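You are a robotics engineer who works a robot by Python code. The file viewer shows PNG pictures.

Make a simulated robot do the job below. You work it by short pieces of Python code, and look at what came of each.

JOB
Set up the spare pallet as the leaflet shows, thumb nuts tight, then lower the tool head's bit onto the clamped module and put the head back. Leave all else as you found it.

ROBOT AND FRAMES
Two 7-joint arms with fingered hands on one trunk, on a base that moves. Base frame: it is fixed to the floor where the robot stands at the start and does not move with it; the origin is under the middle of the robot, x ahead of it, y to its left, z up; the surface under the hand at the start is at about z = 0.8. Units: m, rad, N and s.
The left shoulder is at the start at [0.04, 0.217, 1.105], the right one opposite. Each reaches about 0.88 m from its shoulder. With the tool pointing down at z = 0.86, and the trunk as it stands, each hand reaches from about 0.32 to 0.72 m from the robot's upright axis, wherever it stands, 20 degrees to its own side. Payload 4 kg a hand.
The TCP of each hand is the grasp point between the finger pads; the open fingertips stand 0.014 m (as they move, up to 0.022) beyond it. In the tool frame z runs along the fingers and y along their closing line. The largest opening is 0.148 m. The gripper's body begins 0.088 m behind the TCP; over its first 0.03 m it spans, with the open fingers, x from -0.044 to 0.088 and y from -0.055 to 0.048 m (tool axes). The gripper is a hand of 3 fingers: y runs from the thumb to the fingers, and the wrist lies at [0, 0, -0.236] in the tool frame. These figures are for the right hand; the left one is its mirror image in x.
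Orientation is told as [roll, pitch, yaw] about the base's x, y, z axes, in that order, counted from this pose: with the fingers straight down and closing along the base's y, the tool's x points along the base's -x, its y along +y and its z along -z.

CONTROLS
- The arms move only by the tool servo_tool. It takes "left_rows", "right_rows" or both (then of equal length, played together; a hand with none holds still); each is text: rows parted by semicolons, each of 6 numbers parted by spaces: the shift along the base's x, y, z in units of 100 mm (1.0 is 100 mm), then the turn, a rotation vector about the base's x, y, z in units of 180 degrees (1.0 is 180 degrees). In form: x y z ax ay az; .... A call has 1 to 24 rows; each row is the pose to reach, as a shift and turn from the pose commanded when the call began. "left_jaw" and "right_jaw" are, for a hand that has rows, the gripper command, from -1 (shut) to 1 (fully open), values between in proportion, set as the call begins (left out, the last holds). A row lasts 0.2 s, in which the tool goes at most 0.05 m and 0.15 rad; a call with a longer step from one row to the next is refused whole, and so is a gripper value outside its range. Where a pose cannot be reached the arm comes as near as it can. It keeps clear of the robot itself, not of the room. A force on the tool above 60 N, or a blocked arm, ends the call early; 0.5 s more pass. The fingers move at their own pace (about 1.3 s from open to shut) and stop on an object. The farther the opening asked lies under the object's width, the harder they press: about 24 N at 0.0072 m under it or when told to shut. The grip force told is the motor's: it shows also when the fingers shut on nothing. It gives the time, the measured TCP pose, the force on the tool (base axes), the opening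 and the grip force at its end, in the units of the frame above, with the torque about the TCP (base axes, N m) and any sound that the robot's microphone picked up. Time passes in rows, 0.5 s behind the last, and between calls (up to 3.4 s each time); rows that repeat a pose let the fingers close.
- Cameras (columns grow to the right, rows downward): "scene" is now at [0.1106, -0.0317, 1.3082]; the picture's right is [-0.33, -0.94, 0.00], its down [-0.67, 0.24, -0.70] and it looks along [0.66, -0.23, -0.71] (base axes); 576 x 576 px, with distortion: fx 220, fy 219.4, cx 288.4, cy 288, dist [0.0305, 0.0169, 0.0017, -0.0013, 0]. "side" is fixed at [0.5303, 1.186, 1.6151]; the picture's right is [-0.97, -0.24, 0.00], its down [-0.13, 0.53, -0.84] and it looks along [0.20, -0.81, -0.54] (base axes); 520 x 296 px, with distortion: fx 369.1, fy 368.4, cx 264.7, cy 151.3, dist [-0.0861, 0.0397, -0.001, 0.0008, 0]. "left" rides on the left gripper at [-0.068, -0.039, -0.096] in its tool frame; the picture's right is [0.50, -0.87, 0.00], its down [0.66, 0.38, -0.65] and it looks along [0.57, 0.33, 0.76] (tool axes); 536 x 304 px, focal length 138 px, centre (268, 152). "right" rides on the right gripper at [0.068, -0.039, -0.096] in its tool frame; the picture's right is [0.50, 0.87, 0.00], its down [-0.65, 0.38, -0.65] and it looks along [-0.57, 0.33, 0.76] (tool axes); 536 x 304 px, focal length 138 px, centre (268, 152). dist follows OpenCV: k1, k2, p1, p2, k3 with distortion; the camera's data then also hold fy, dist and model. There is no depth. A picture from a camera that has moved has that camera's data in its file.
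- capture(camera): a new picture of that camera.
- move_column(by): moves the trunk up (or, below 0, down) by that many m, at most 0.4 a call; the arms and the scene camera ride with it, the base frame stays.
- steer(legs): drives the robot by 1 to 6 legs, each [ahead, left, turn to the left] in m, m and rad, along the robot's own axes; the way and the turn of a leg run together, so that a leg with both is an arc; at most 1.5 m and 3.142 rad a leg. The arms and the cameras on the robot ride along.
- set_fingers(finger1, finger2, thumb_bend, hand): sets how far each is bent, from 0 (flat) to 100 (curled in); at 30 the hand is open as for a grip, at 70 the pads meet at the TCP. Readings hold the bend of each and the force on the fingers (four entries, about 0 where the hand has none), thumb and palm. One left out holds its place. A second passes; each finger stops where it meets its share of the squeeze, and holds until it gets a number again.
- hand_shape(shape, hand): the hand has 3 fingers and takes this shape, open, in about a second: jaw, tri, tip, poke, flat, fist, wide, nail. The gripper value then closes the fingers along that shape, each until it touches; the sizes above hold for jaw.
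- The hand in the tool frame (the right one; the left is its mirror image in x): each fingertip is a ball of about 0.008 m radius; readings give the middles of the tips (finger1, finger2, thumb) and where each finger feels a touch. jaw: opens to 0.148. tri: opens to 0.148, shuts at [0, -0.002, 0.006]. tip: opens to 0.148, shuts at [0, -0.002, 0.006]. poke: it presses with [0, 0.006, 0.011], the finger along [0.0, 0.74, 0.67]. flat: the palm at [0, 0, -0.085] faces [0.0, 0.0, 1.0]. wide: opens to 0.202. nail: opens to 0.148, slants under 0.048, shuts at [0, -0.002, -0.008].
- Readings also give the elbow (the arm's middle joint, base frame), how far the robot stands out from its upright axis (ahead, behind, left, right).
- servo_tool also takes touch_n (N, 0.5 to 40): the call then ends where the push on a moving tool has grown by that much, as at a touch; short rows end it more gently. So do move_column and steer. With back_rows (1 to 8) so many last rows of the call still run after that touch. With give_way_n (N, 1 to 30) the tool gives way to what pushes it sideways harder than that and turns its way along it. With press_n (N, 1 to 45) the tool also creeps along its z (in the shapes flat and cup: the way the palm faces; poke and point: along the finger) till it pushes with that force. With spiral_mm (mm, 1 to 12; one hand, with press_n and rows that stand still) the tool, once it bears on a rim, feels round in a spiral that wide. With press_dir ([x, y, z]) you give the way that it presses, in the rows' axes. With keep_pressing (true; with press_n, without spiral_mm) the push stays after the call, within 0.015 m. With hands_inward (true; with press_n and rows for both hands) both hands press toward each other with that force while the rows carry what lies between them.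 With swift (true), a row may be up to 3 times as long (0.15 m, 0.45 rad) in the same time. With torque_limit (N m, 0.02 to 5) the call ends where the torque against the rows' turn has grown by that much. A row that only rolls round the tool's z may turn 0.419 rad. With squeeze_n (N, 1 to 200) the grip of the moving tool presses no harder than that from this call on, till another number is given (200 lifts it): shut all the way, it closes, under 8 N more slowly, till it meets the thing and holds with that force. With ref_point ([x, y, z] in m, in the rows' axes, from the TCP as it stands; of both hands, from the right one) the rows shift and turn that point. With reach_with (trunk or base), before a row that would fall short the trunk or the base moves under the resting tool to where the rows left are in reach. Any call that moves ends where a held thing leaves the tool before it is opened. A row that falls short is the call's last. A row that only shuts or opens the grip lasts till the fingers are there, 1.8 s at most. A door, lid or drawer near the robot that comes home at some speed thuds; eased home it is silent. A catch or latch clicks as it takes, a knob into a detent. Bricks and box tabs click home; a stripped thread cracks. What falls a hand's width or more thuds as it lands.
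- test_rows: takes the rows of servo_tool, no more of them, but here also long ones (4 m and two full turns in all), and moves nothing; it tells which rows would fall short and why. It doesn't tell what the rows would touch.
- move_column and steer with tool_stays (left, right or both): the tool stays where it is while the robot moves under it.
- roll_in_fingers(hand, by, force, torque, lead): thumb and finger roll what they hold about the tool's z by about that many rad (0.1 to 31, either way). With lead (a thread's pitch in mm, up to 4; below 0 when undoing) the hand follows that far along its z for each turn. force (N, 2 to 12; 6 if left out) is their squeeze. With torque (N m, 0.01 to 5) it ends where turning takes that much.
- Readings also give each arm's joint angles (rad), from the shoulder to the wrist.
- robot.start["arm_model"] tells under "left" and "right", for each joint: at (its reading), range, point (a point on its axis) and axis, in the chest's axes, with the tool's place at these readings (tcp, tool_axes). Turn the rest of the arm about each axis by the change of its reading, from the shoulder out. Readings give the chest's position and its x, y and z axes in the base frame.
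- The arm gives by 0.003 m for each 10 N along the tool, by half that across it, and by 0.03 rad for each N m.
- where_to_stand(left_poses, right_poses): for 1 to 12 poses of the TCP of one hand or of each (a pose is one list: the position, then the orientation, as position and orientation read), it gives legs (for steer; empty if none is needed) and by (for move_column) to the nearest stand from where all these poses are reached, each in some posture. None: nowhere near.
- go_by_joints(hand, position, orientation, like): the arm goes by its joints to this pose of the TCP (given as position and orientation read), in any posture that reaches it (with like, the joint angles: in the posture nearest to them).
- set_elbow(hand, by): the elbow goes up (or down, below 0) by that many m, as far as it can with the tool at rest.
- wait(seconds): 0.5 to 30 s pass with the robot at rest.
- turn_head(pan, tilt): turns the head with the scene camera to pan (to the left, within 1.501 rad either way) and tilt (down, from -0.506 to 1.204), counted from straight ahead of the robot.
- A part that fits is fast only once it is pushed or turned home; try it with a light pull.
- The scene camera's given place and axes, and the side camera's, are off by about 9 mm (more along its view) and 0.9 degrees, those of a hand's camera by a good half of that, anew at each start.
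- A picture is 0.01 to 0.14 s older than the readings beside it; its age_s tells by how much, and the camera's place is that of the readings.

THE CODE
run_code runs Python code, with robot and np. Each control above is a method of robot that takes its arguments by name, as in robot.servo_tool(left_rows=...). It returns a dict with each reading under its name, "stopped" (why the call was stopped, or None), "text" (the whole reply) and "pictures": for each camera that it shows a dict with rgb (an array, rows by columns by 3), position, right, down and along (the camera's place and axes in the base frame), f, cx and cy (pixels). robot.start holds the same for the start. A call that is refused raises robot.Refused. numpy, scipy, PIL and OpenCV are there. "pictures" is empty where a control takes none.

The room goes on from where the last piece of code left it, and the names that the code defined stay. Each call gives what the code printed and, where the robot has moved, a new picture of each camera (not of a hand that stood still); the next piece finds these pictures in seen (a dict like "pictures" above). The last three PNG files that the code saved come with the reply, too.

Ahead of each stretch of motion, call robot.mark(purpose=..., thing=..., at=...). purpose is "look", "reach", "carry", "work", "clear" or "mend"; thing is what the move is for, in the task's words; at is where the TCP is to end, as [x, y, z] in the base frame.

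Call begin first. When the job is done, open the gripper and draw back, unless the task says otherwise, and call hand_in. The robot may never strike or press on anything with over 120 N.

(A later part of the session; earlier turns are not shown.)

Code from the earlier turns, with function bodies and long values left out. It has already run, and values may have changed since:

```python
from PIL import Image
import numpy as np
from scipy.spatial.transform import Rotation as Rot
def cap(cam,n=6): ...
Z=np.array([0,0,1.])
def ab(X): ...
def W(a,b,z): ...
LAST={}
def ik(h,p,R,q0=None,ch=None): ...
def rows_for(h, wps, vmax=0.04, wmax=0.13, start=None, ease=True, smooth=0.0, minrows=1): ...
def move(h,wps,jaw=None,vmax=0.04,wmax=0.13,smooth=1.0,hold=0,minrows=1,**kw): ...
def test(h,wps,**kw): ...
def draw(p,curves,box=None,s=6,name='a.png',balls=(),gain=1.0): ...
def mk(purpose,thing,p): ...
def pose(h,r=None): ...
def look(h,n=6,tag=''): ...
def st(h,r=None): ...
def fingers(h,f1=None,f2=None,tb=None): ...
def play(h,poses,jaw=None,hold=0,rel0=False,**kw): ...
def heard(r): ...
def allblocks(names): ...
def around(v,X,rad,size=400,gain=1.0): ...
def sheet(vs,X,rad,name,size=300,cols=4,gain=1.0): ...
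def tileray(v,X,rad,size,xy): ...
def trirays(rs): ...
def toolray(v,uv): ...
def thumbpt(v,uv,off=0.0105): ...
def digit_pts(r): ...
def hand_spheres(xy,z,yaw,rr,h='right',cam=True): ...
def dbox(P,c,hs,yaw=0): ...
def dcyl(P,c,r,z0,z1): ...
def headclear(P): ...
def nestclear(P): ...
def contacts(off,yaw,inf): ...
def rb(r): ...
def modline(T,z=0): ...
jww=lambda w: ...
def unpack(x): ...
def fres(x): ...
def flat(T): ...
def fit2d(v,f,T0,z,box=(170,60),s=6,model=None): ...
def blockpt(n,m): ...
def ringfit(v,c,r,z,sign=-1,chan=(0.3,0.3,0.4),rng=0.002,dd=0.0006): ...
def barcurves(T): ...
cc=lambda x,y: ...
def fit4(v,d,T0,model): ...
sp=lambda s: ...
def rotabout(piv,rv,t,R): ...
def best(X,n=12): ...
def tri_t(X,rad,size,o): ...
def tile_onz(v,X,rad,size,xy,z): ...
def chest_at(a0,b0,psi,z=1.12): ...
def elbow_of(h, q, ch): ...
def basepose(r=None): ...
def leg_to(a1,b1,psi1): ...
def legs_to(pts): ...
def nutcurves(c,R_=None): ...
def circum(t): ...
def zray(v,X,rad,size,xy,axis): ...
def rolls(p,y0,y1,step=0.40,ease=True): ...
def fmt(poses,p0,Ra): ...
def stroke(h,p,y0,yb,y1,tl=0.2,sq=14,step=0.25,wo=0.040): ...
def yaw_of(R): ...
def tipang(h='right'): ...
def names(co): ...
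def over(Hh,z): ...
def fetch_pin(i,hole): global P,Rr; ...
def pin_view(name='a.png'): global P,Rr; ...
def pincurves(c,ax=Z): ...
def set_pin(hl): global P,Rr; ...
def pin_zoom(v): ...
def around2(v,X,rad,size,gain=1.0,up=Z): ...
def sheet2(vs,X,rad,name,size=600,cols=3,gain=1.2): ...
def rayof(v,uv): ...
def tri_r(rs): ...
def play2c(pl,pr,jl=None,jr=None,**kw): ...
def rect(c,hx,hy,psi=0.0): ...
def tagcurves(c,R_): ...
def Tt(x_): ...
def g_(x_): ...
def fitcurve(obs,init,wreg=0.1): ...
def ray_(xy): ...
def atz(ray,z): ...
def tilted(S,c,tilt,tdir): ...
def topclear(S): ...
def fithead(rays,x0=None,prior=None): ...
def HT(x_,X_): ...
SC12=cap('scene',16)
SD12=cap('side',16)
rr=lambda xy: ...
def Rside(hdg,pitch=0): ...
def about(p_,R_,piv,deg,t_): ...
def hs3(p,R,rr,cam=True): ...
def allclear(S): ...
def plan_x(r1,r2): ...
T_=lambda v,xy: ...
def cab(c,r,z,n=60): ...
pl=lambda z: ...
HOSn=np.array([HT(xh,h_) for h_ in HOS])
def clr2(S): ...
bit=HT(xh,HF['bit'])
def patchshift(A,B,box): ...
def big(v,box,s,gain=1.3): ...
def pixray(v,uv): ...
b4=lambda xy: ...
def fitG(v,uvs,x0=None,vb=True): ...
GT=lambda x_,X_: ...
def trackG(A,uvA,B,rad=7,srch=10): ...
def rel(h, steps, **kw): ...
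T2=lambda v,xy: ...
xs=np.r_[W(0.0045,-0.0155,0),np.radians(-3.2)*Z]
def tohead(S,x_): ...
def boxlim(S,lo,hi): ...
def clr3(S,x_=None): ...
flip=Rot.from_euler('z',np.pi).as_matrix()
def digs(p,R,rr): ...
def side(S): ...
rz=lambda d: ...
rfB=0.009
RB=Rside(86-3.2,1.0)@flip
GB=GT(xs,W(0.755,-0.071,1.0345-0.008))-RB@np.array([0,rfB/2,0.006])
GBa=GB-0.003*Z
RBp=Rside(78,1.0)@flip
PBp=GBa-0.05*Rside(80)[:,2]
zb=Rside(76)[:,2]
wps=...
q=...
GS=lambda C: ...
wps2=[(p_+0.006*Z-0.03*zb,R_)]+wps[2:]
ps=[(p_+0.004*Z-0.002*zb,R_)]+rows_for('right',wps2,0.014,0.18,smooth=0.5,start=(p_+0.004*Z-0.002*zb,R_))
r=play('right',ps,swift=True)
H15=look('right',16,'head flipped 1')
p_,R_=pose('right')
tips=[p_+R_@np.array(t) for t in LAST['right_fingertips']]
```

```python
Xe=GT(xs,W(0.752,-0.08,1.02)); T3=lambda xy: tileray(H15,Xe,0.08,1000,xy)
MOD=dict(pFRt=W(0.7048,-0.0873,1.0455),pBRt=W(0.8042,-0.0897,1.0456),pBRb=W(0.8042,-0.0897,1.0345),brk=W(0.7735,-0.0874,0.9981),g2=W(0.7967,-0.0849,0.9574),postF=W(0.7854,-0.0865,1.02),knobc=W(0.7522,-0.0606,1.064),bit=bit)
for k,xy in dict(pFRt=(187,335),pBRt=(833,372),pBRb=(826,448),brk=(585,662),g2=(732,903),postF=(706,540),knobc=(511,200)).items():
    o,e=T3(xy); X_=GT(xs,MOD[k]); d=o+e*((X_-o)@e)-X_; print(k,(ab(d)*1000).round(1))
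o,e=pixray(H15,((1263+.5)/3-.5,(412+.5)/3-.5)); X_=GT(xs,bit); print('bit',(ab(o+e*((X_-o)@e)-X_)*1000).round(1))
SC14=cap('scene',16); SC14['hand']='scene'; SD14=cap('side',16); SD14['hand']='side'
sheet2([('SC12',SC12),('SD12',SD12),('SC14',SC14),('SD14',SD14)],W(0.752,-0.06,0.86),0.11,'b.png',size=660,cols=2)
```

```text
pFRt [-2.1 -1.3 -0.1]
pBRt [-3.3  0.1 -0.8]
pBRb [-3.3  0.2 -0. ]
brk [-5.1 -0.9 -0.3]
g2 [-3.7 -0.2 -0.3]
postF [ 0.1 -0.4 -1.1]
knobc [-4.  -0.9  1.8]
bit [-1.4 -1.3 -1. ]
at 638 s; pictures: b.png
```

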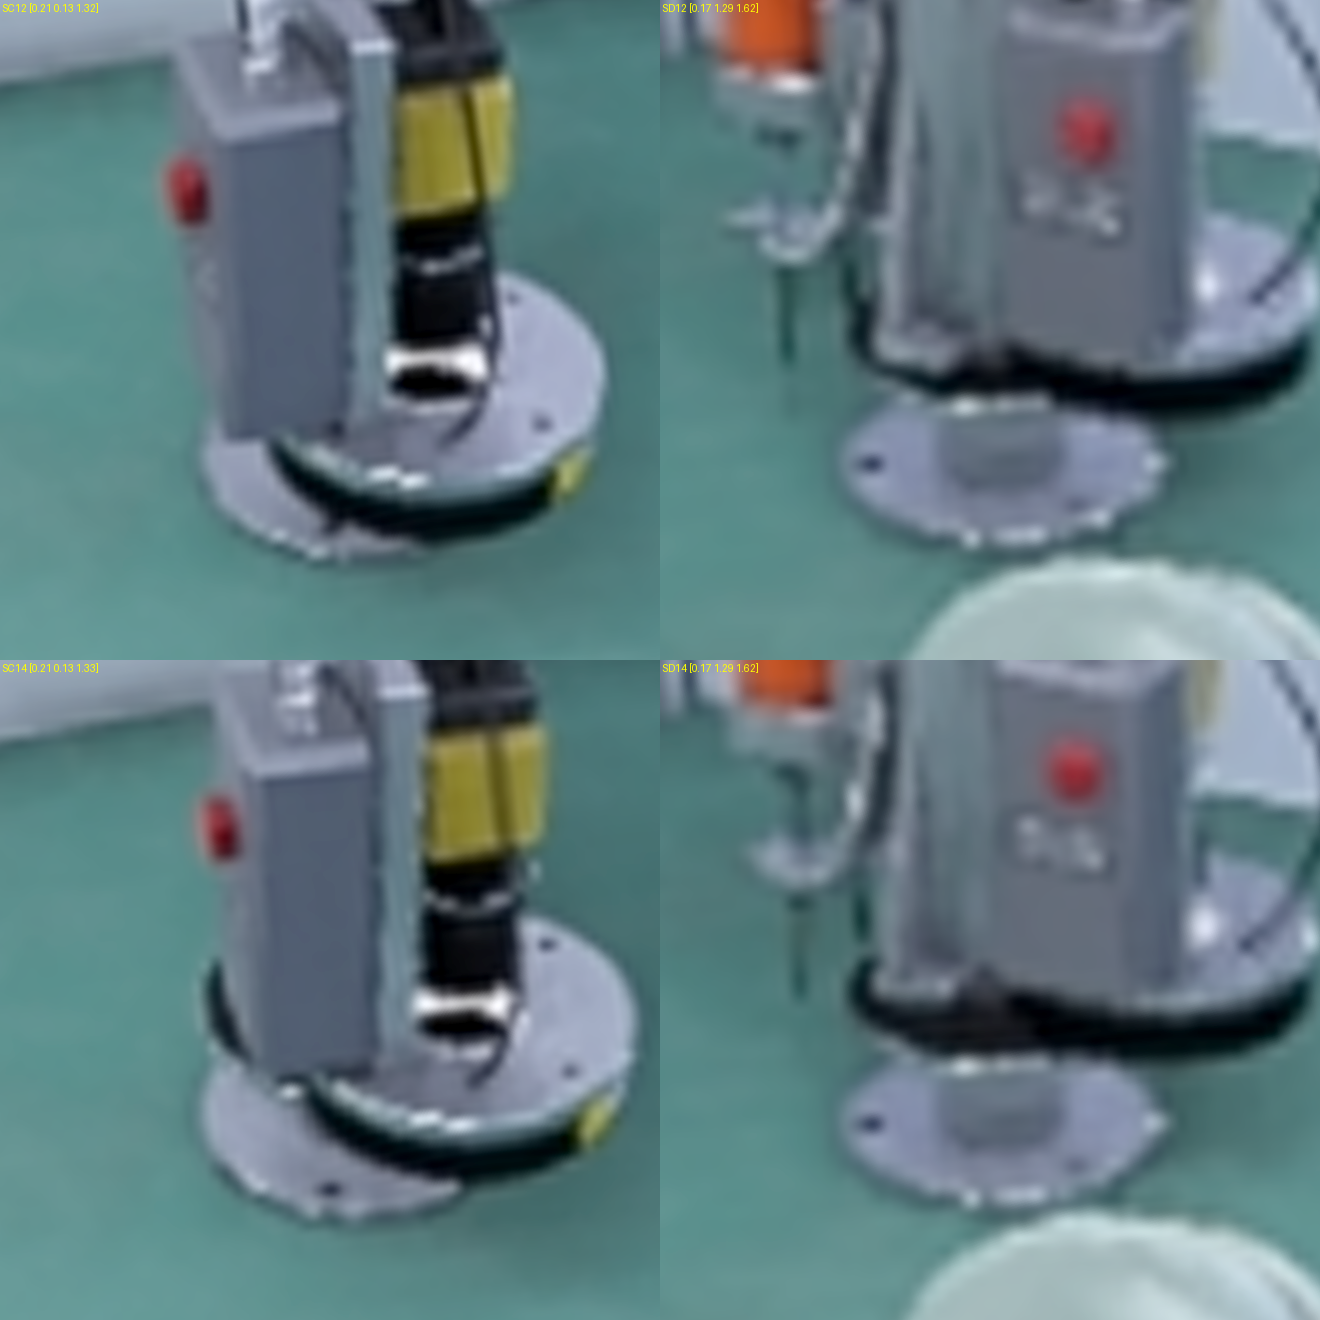

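```python
xs=np.r_[W(0.0015,-0.016,0),np.radians(-3.2)*Z]
GB=GT(xs,W(0.756,-0.071,1.0345-0.008))-RB@np.array([0,0.004,0.006]); GBa=GB-0.003*Z; zB=RB[:,2]
print(ab(GB),clr3(hs3(GBa,RB,[0.068,0.0085,0.0085])))
mk('reach','tool head',GB)
S0=cap('scene',6)
r=move('right',[(GBa-0.034*zB,RB),(GBa-0.018*zB,RB)],vmax=0.008,wmax=0.05,smooth=0.5); st('right',r); print(r.get('right_touch'))
H16=look('right',16,'head flipped 2')
p_,R_=pose('right'); tips=[p_+R_@np.array(t) for t in LAST['right_fingertips']]; print([ab(t) for t in tips])
_=draw(H16,[GS(cab((0.7522,-0.0606),0.025,1.0754)),GS(pl(1.0455)),GS(pl(1.0345)),GS([bit])],box=(150,20,450,220),s=5,name='a.png',balls=[(t,0.008) for t in tips])
Xe=GT(xs,W(0.752,-0.08,1.02)); SC15=cap('scene',16); SC15['hand']='scene'
sheet2([('H16',H16),('SC',SC15)],Xe,0.08,'b.png',size=900,cols=2,gain=1.5)
```

```text
[ 0.7567 -0.0929  1.0306] {'hose': 28, 'cable': 41, 'driver': 24, 'knob': 12, 'plate': 3, 'col': 6, 'post': 5, 'brk': 9, 'cam': 3, 'conn': 10, 'ring': 112}
right abz [ 0.7549 -0.1107  1.0277] rpy [-88.97  -0.08 172.77] F [ 1.2  0.2 -0.7] M [0.07 0.01 0.02] w 0.058 g 0.3 ff [0.0, 0.0, 0.0, 0.1, 0.0, 0.0] q7 -2.133 t 639.1 | None
None
[array([ 0.7631, -0.1055,  1.0242]), array([ 0.7477, -0.1037,  1.0235]), array([ 0.7552, -0.1038,  1.096 ])]
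at 639 s; pictures: scene, right, side, a.png, b.png
```

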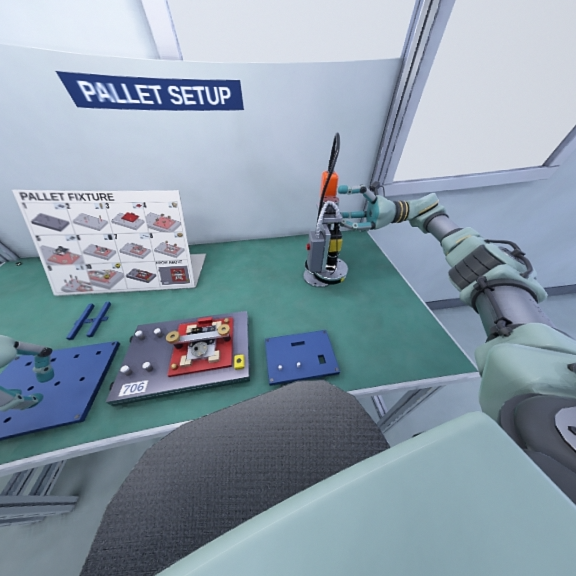

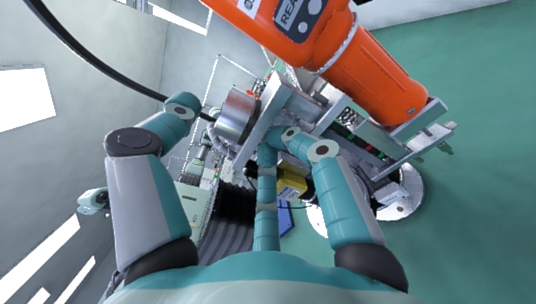

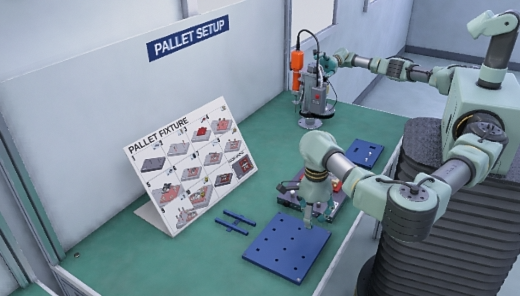

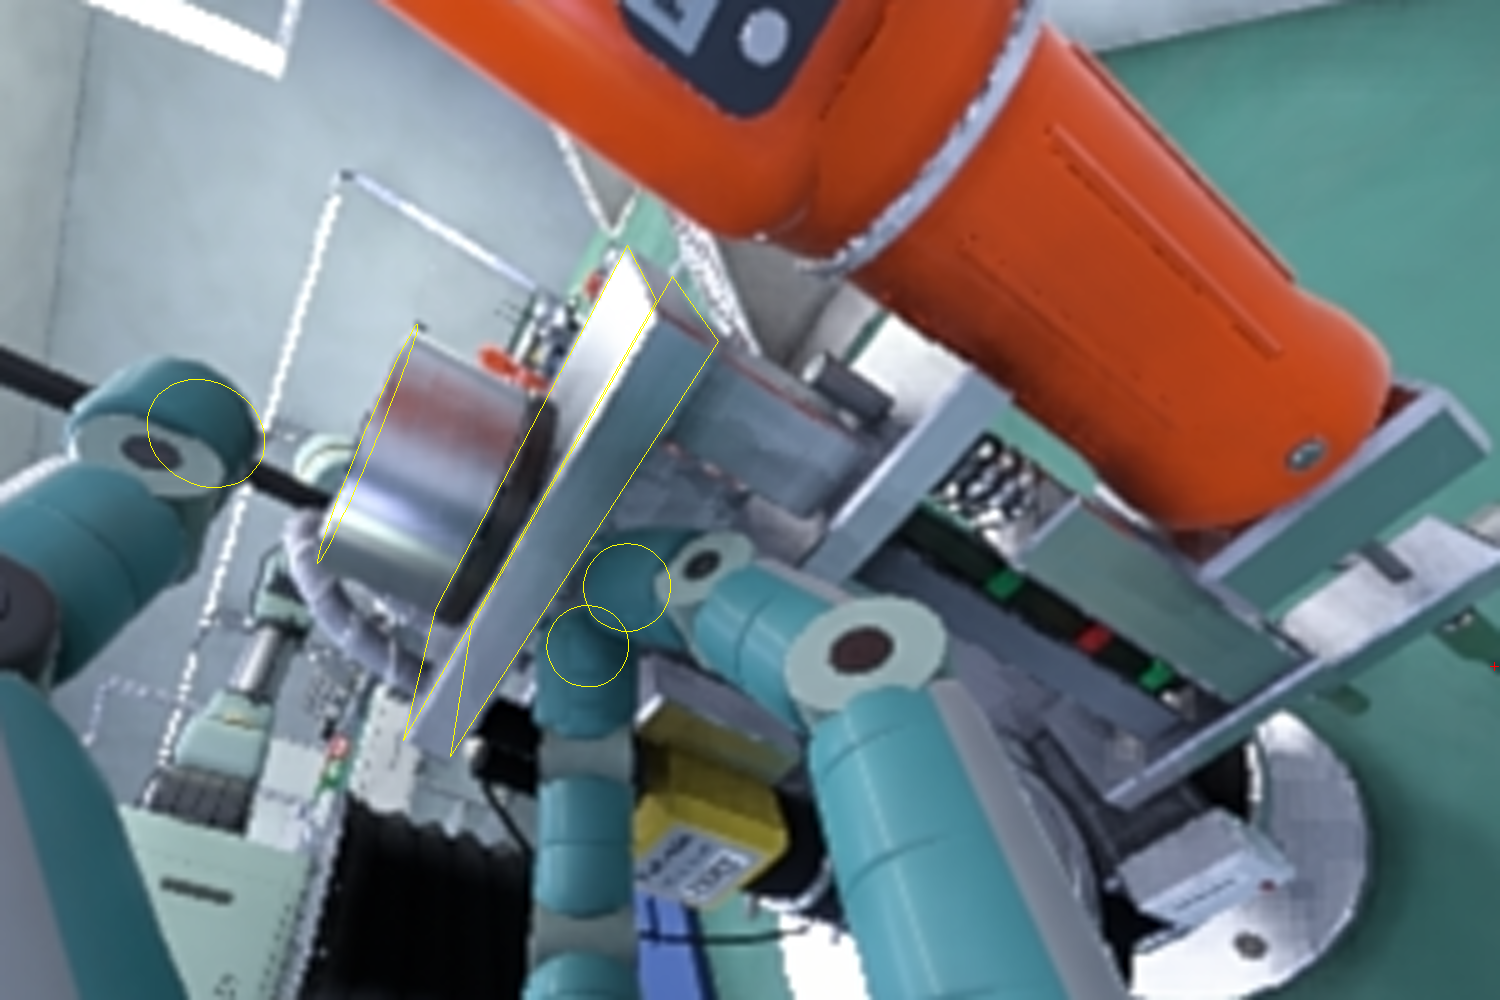

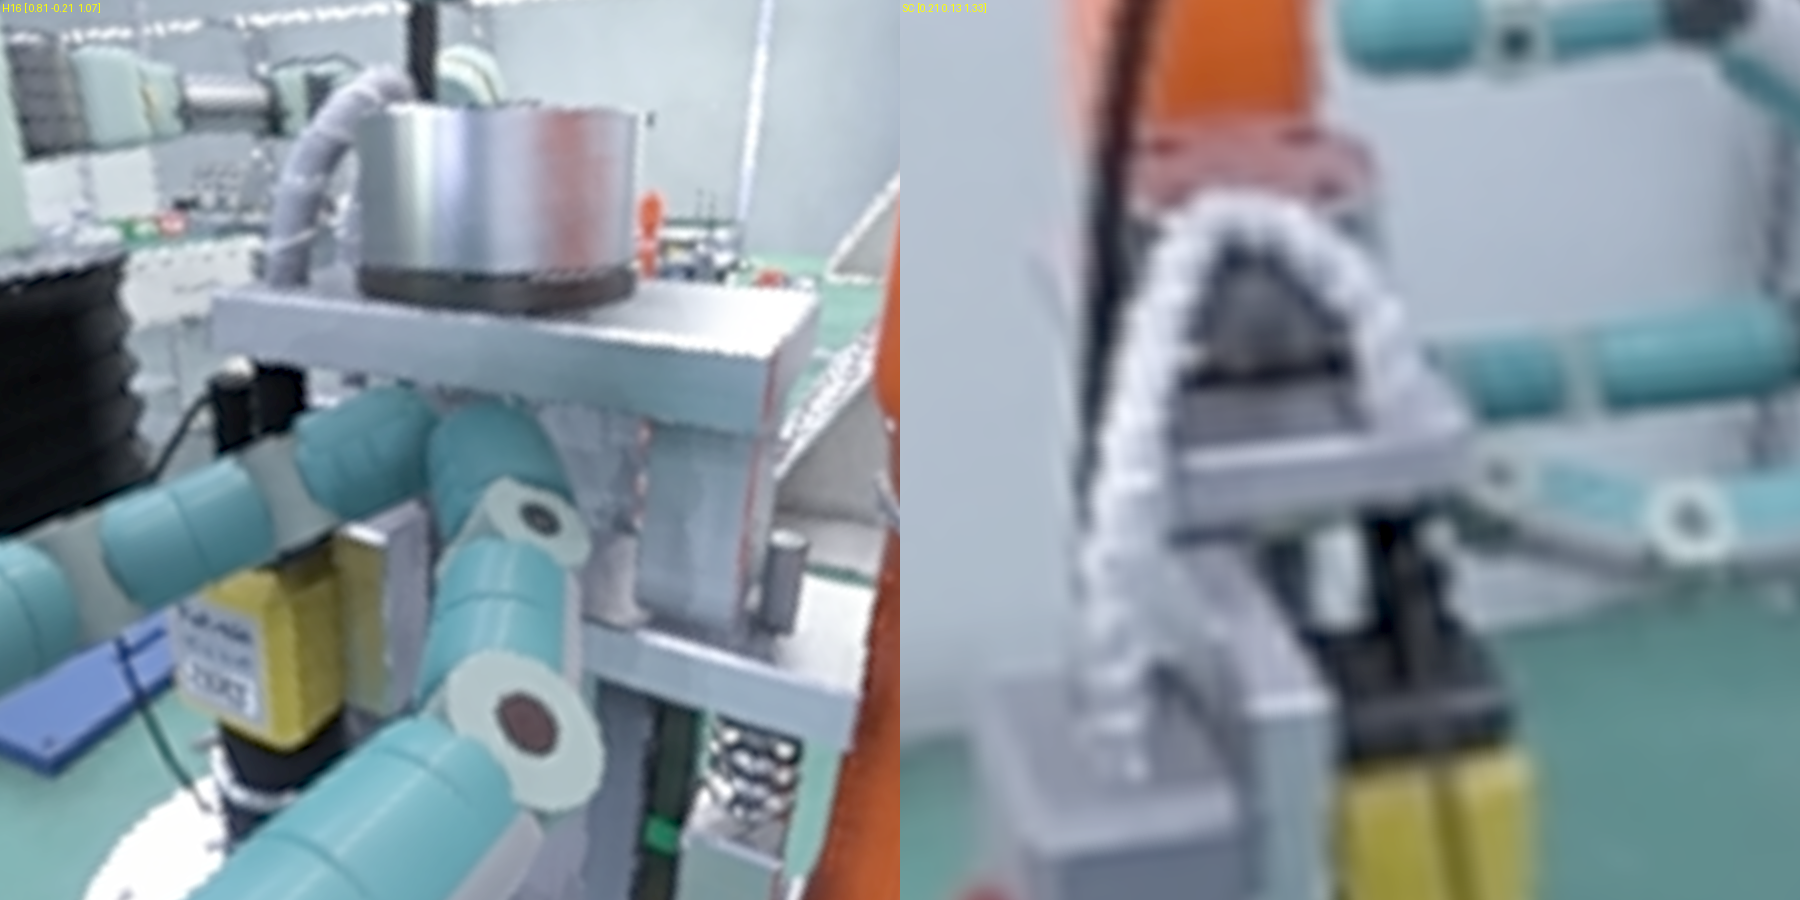

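```python
r=move('right',[(GBa+0.001*zB,RB)],vmax=0.005,wmax=0.05,touch_n=2.0); st('right',r); print(r.get('right_touch'))
if not r['stopped'] and not r.get('right_touch'):
    r=rel('right',[(0.0018*k*Z,np.zeros(3)) for k in (1,2,3,4)],touch_n=3.0); st('right',r); print(r.get('right_touch'),r['right_fingertips'])
H17=look('right',16,'head flipped 3')
p_,R_=pose('right'); tips=[p_+R_@np.array(t) for t in LAST['right_fingertips']]; print([ab(t) for t in tips])
_=draw(H17,[GS(cab((0.7522,-0.0606),0.025,1.0754)),GS(pl(1.0455)),GS(pl(1.0345)),GS([bit])],box=(150,20,490,220),s=5,name='a.png',balls=[(t,0.008) for t in tips])
```

```text
right abz [ 0.7572 -0.0919  1.0275] rpy [-88.99  -0.06 172.74] F [-0.2  0.2 -0.6] M [-0.03  0.02  0.01] w 0.058 g 0.1 ff [0.1, 0.1, 0.0, 0.0, 0.1, 0.0] q7 -2.072 t 640.6 | None
None
right abz [ 0.7571 -0.0919  1.0316] rpy [-88.72  -0.27 172.76] F [-1.3  1.2 -6.9] M [-0.06  0.02  0.01] w 0.0572 g 4.7 ff [4.4, 4.2, 0.0, 0.0, 0.0, 0.0] q7 -2.058 t 642.3 | stopped in row 4 (right hand): the force on the tool changed by as much as was asked; the commanded pose now lies on the row's line, as far along as the tool got
  >> stopped in row 4 (right hand): the force on the tool changed by as much as was asked; the commanded pose now lies on the row's line, as far along as the tool got
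[[0.0061, -0.0015, 0.0062], [-0.0067, -0.0021, 0.0059], None] [[0.0063, 0.0023, 0.0062], [-0.0074, 0.0036, 0.0062], [-0.0006, -0.0684, 0.0057]]
[array([ 0.7641, -0.0866,  1.0291]), array([ 0.7505, -0.0849,  1.0279]), array([ 0.7577, -0.0847,  1.0999])]
at 642 s; pictures: scene, right, side, a.png
```

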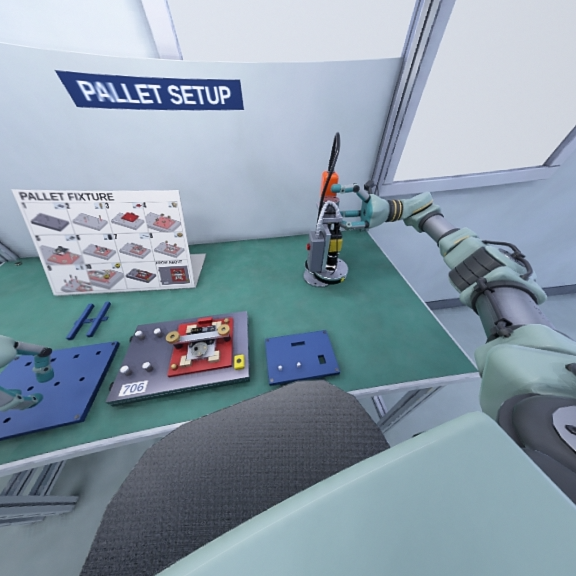

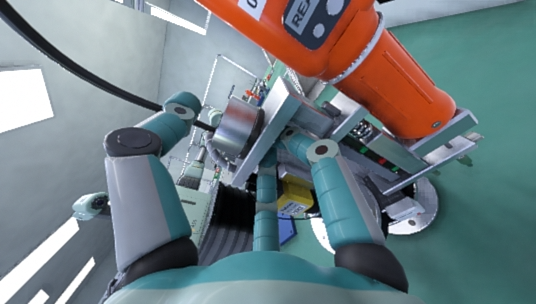

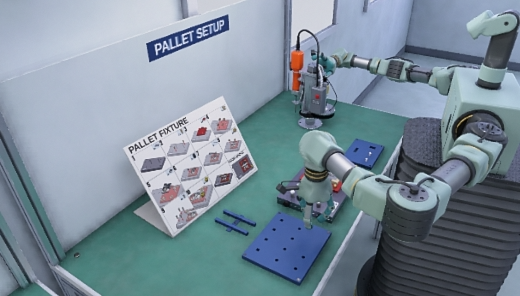

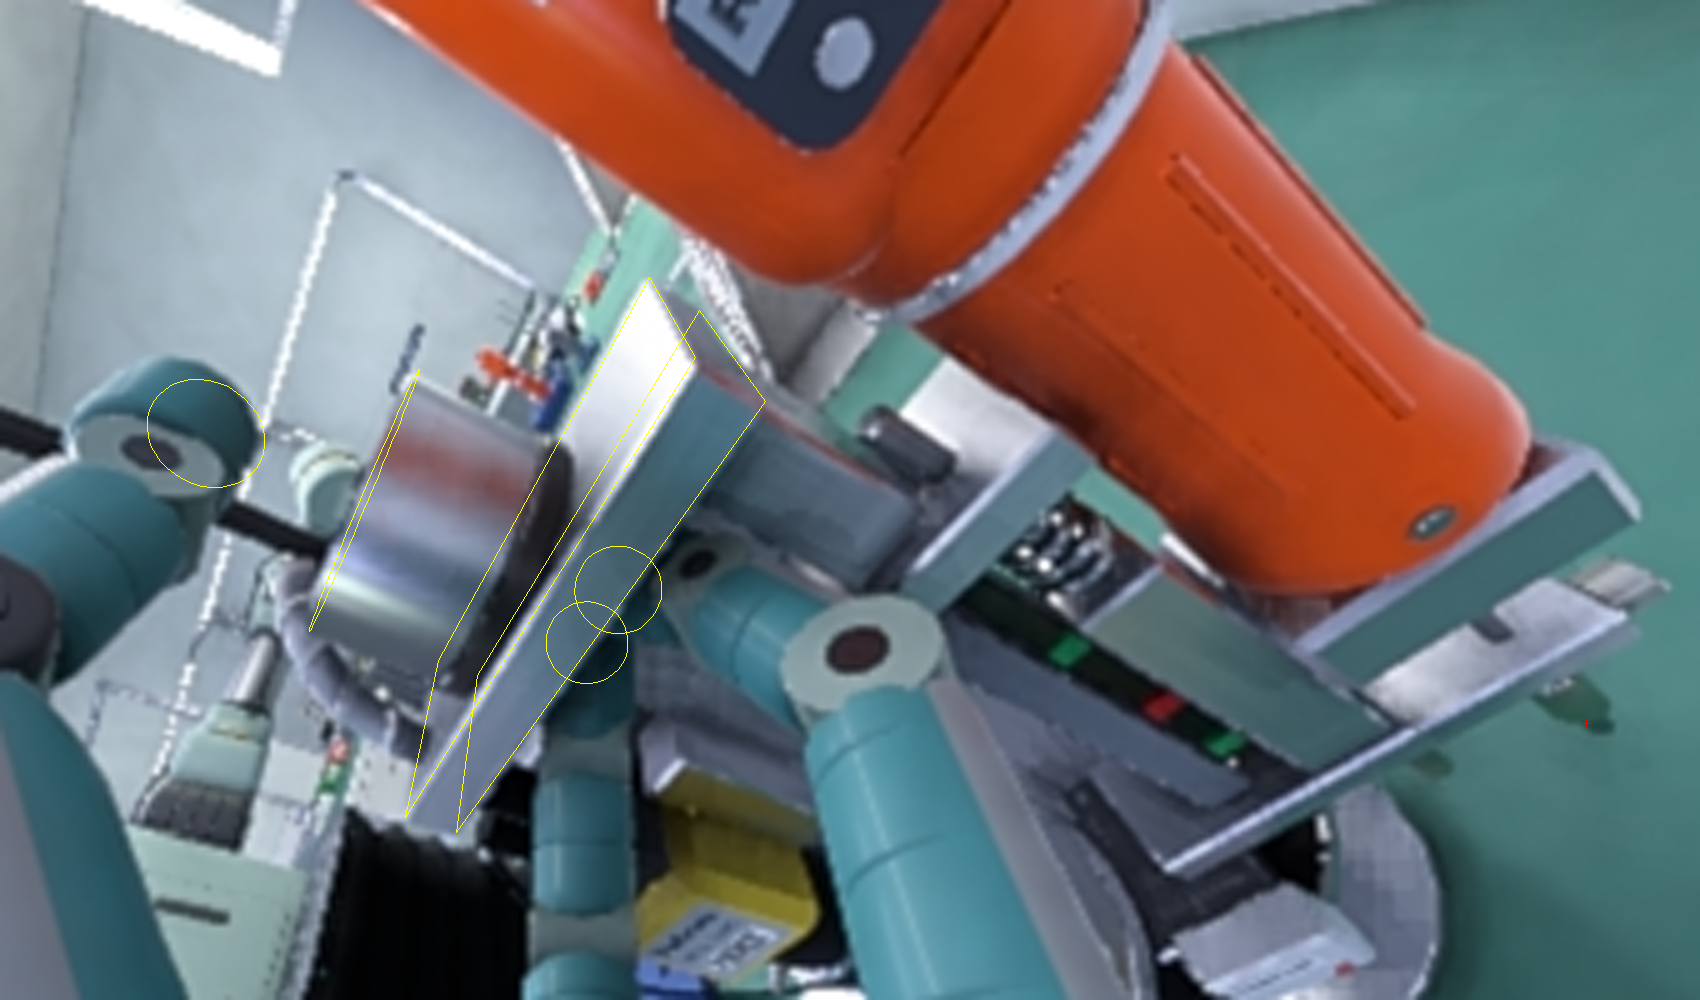

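```python
r=fingers('right',None,None,rb(0.0435)); st('right',r); heard(r); print(r.get('right_mean force'))
H18=look('right',16,'head gripped B')
p_,R_=pose('right'); tips=[p_+R_@np.array(t) for t in LAST['right_fingertips']]; print([ab(t) for t in tips])
_=draw(H18,[GS(cab((0.7522,-0.0606),0.025,1.0754)),GS(pl(1.0455)),GS(pl(1.0345)),GS([bit])],box=(150,20,490,220),s=5,name='a.png',balls=[(t,0.008) for t in tips])
```

```text
[[0.0072, 0.0047, 0.0063], [-0.0072, 0.0054, 0.0064], [0.0006, -0.0471, 0.0051]] [69.0, 69.0, 49.0] [6.7, 5.9, 0.1, 0.1, 14.0, 0.0] [[0.006, -0.0002, 0.006], [-0.0074, -0.0001, 0.0055], [-0.0008, -0.0429, 0.0064]]
right abz [ 0.757  -0.0916  1.0323] rpy [-88.78  -0.19 172.73] F [ 1.  -0.1  2.4] M [0.01 0.   0.01] w 0.0382 g 13.7 ff [6.7, 5.9, 0.1, 0.1, 14.0, 0.0] q7 -2.058 t 644.3 | None
[-0.13, -0.26, -1.39]
[array([ 0.7649, -0.0864,  1.0274]), array([ 0.7506, -0.0845,  1.0268]), array([ 0.7585, -0.0857,  1.0793])]
at 644 s; pictures: scene, right, side, a.png
```

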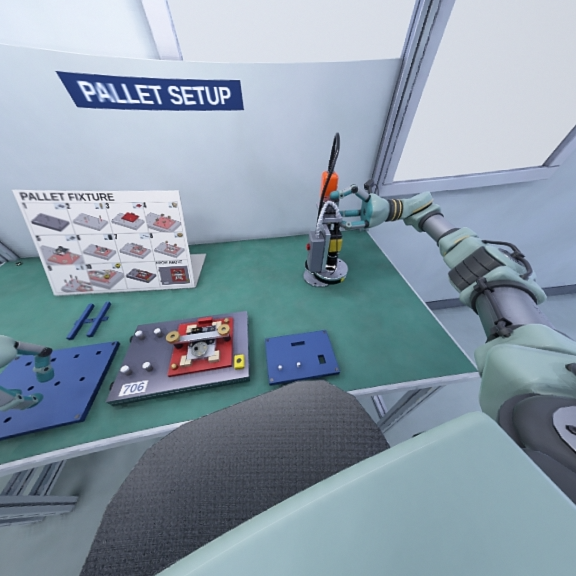

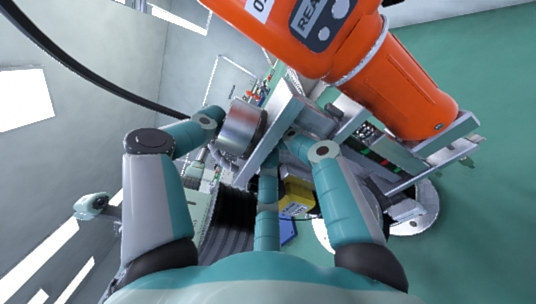

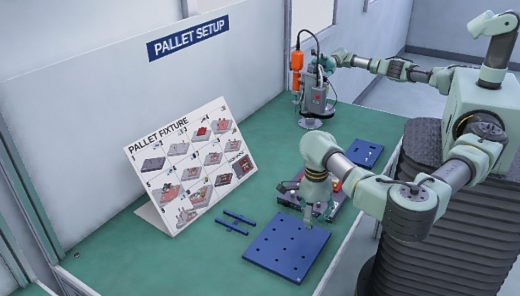

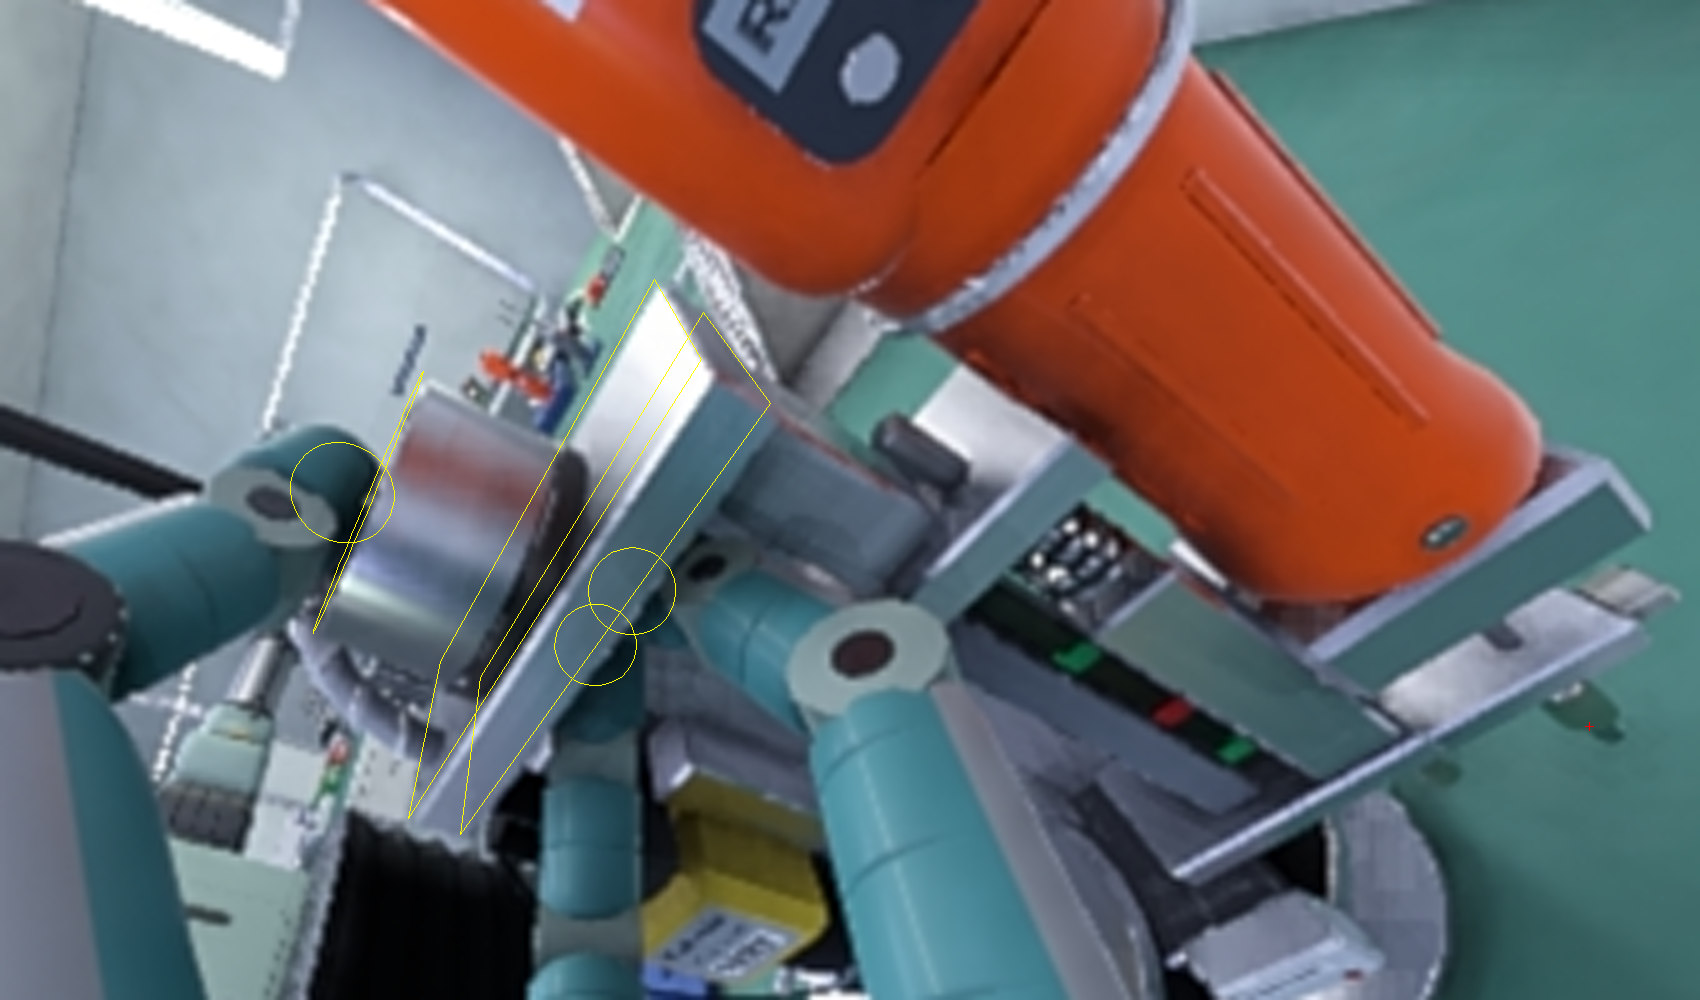

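```python
r=fingers('right',None,None,rb(0.041))
PG,RG=[v_.copy() for v_ in pose('right')]; print(ab(PG))
mk('carry','tool head',PG+0.012*Z)
r=rel('right',[(z_*Z,np.zeros(3)) for z_ in [0.002,0.004,0.006,0.008,0.010,0.013,0.016,0.018,0.018,0.018,0.018]]); st('right',r); heard(r); print(ab(r.get('right_mean force')),r['right_fingertips'],r['right_bend'],r.get('right_touch'))
H19=look('right',16,'head lifted B')
_=draw(H19,[GS(cab((0.7522,-0.0606),0.025,1.0754)),GS(pl(1.0455)),GS(pl(1.0345)),GS([bit])],box=(150,20,490,220),s=5,name='a.png')
SC16=cap('scene',12); SC16['hand']='scene'; SD16=cap('side',12); SD16['hand']='side'
sheet2([('SC14',SC14),('SD14',SD14),('SC16',SC16),('SD16',SD16)],W(0.752,-0.07,0.99),0.22,'b.png',size=660,cols=2)
```

```text
[[0.0072, 0.0047, 0.0063], [-0.0069, 0.005, 0.0057], [0.0006, -0.0471, 0.0051]] [69.0, 69.0, 49.0] [5.8, 5.9, 0.1, 0.1, 14.1, 0.0] [[0.0071, 0.0, 0.0062], [-0.007, -0.0007, 0.0056], [-0.0004, -0.0422, 0.0064]]
[ 0.7568 -0.0917  1.0327]
right abz [ 0.7592 -0.0916  1.0467] rpy [-88.61  -0.15 172.72] F [  0.5   0.2 -16.9] M [-0.05  0.03 -0.02] w 0.0383 g 15.2 ff [12.1, 11.5, 0.0, 0.0, 7.1, 0.1] q7 -2.014 t 648.5 | None
[  0.1683  -0.0753 -17.99  ] [[0.0085, 0.0118, 0.007], [-0.0085, 0.0119, 0.0072], [-0.0003, -0.0405, 0.007]] [67.0, 67.0, 53.0] [[0.0079, 0.0071, 0.0083], [-0.0088, 0.007, 0.0073], [0.0004, -0.0346, 0.0059]]
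at 648 s; pictures: scene, right, side, a.png, b.png
```

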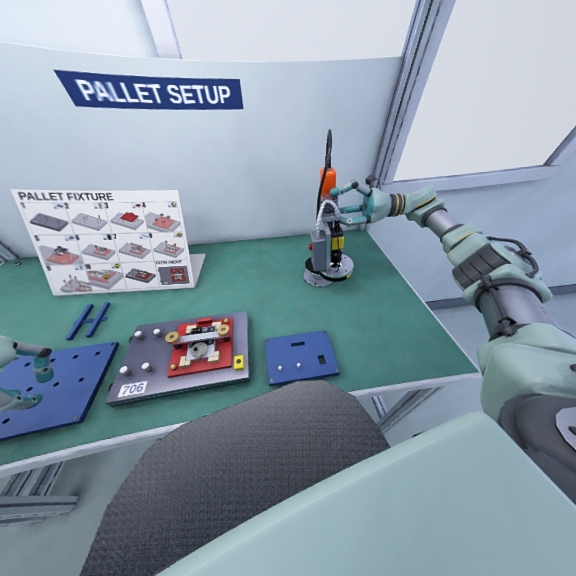

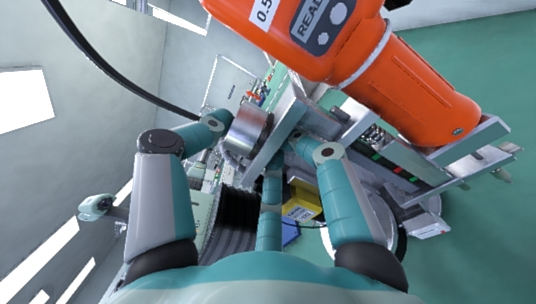

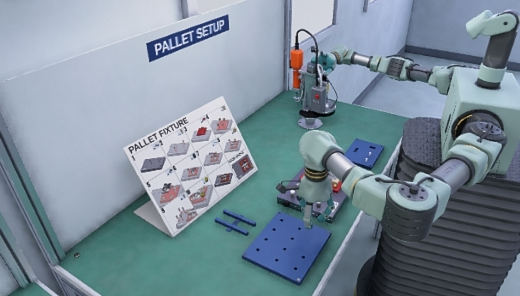

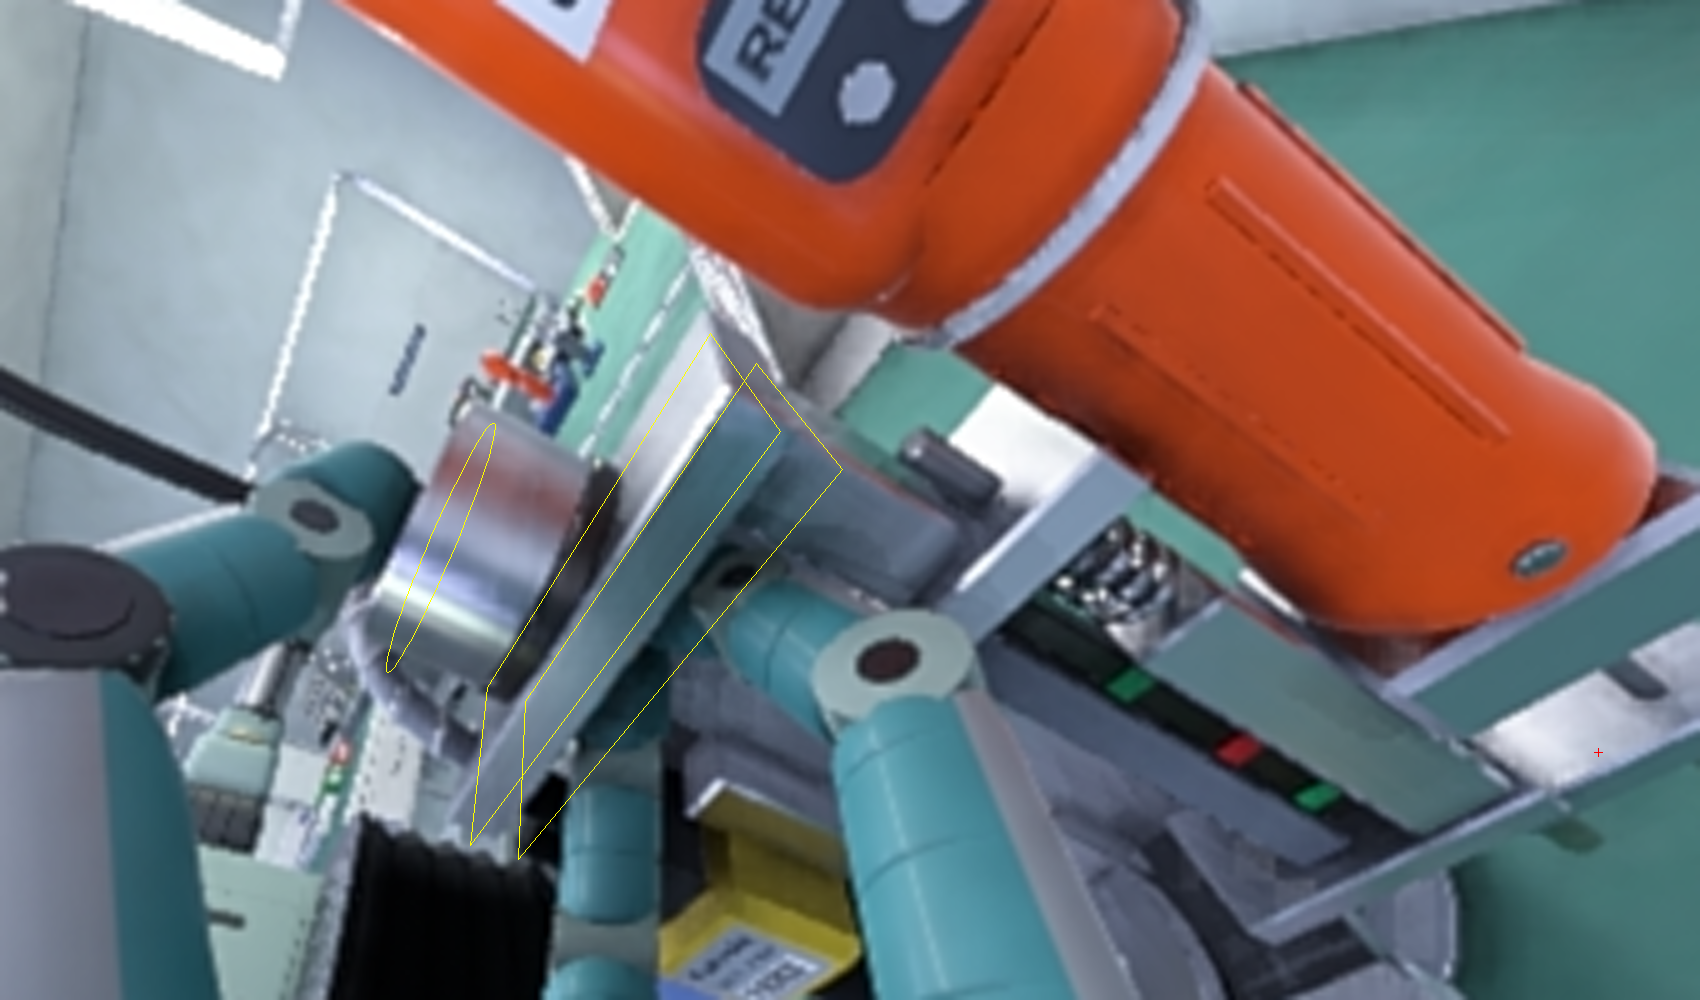

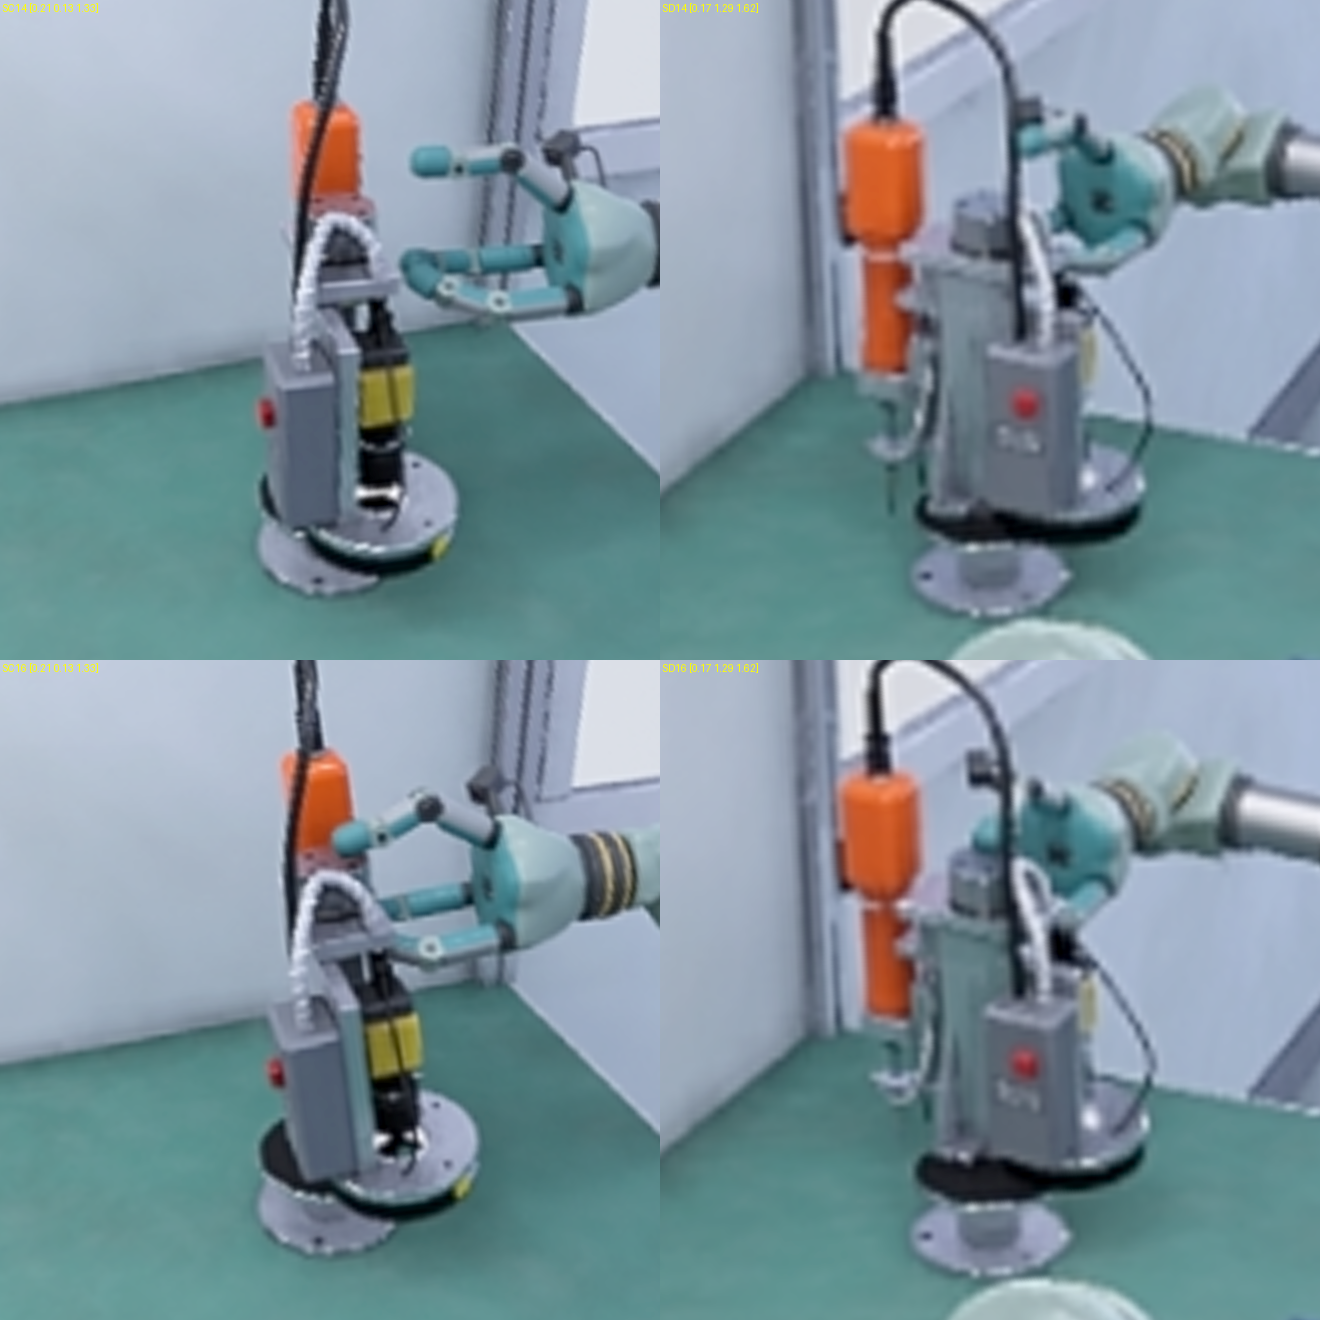

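```python
bx2=(200,40,536,260)
Image.fromarray(np.vstack([big(H15,bx2,4),big(H18,bx2,4)])).save('a.png'); Image.fromarray(np.vstack([big(H16,bx2,4),big(H19,bx2,4)])).save('b.png')
```

```text
at 648 s; pictures: a.png, b.png
```

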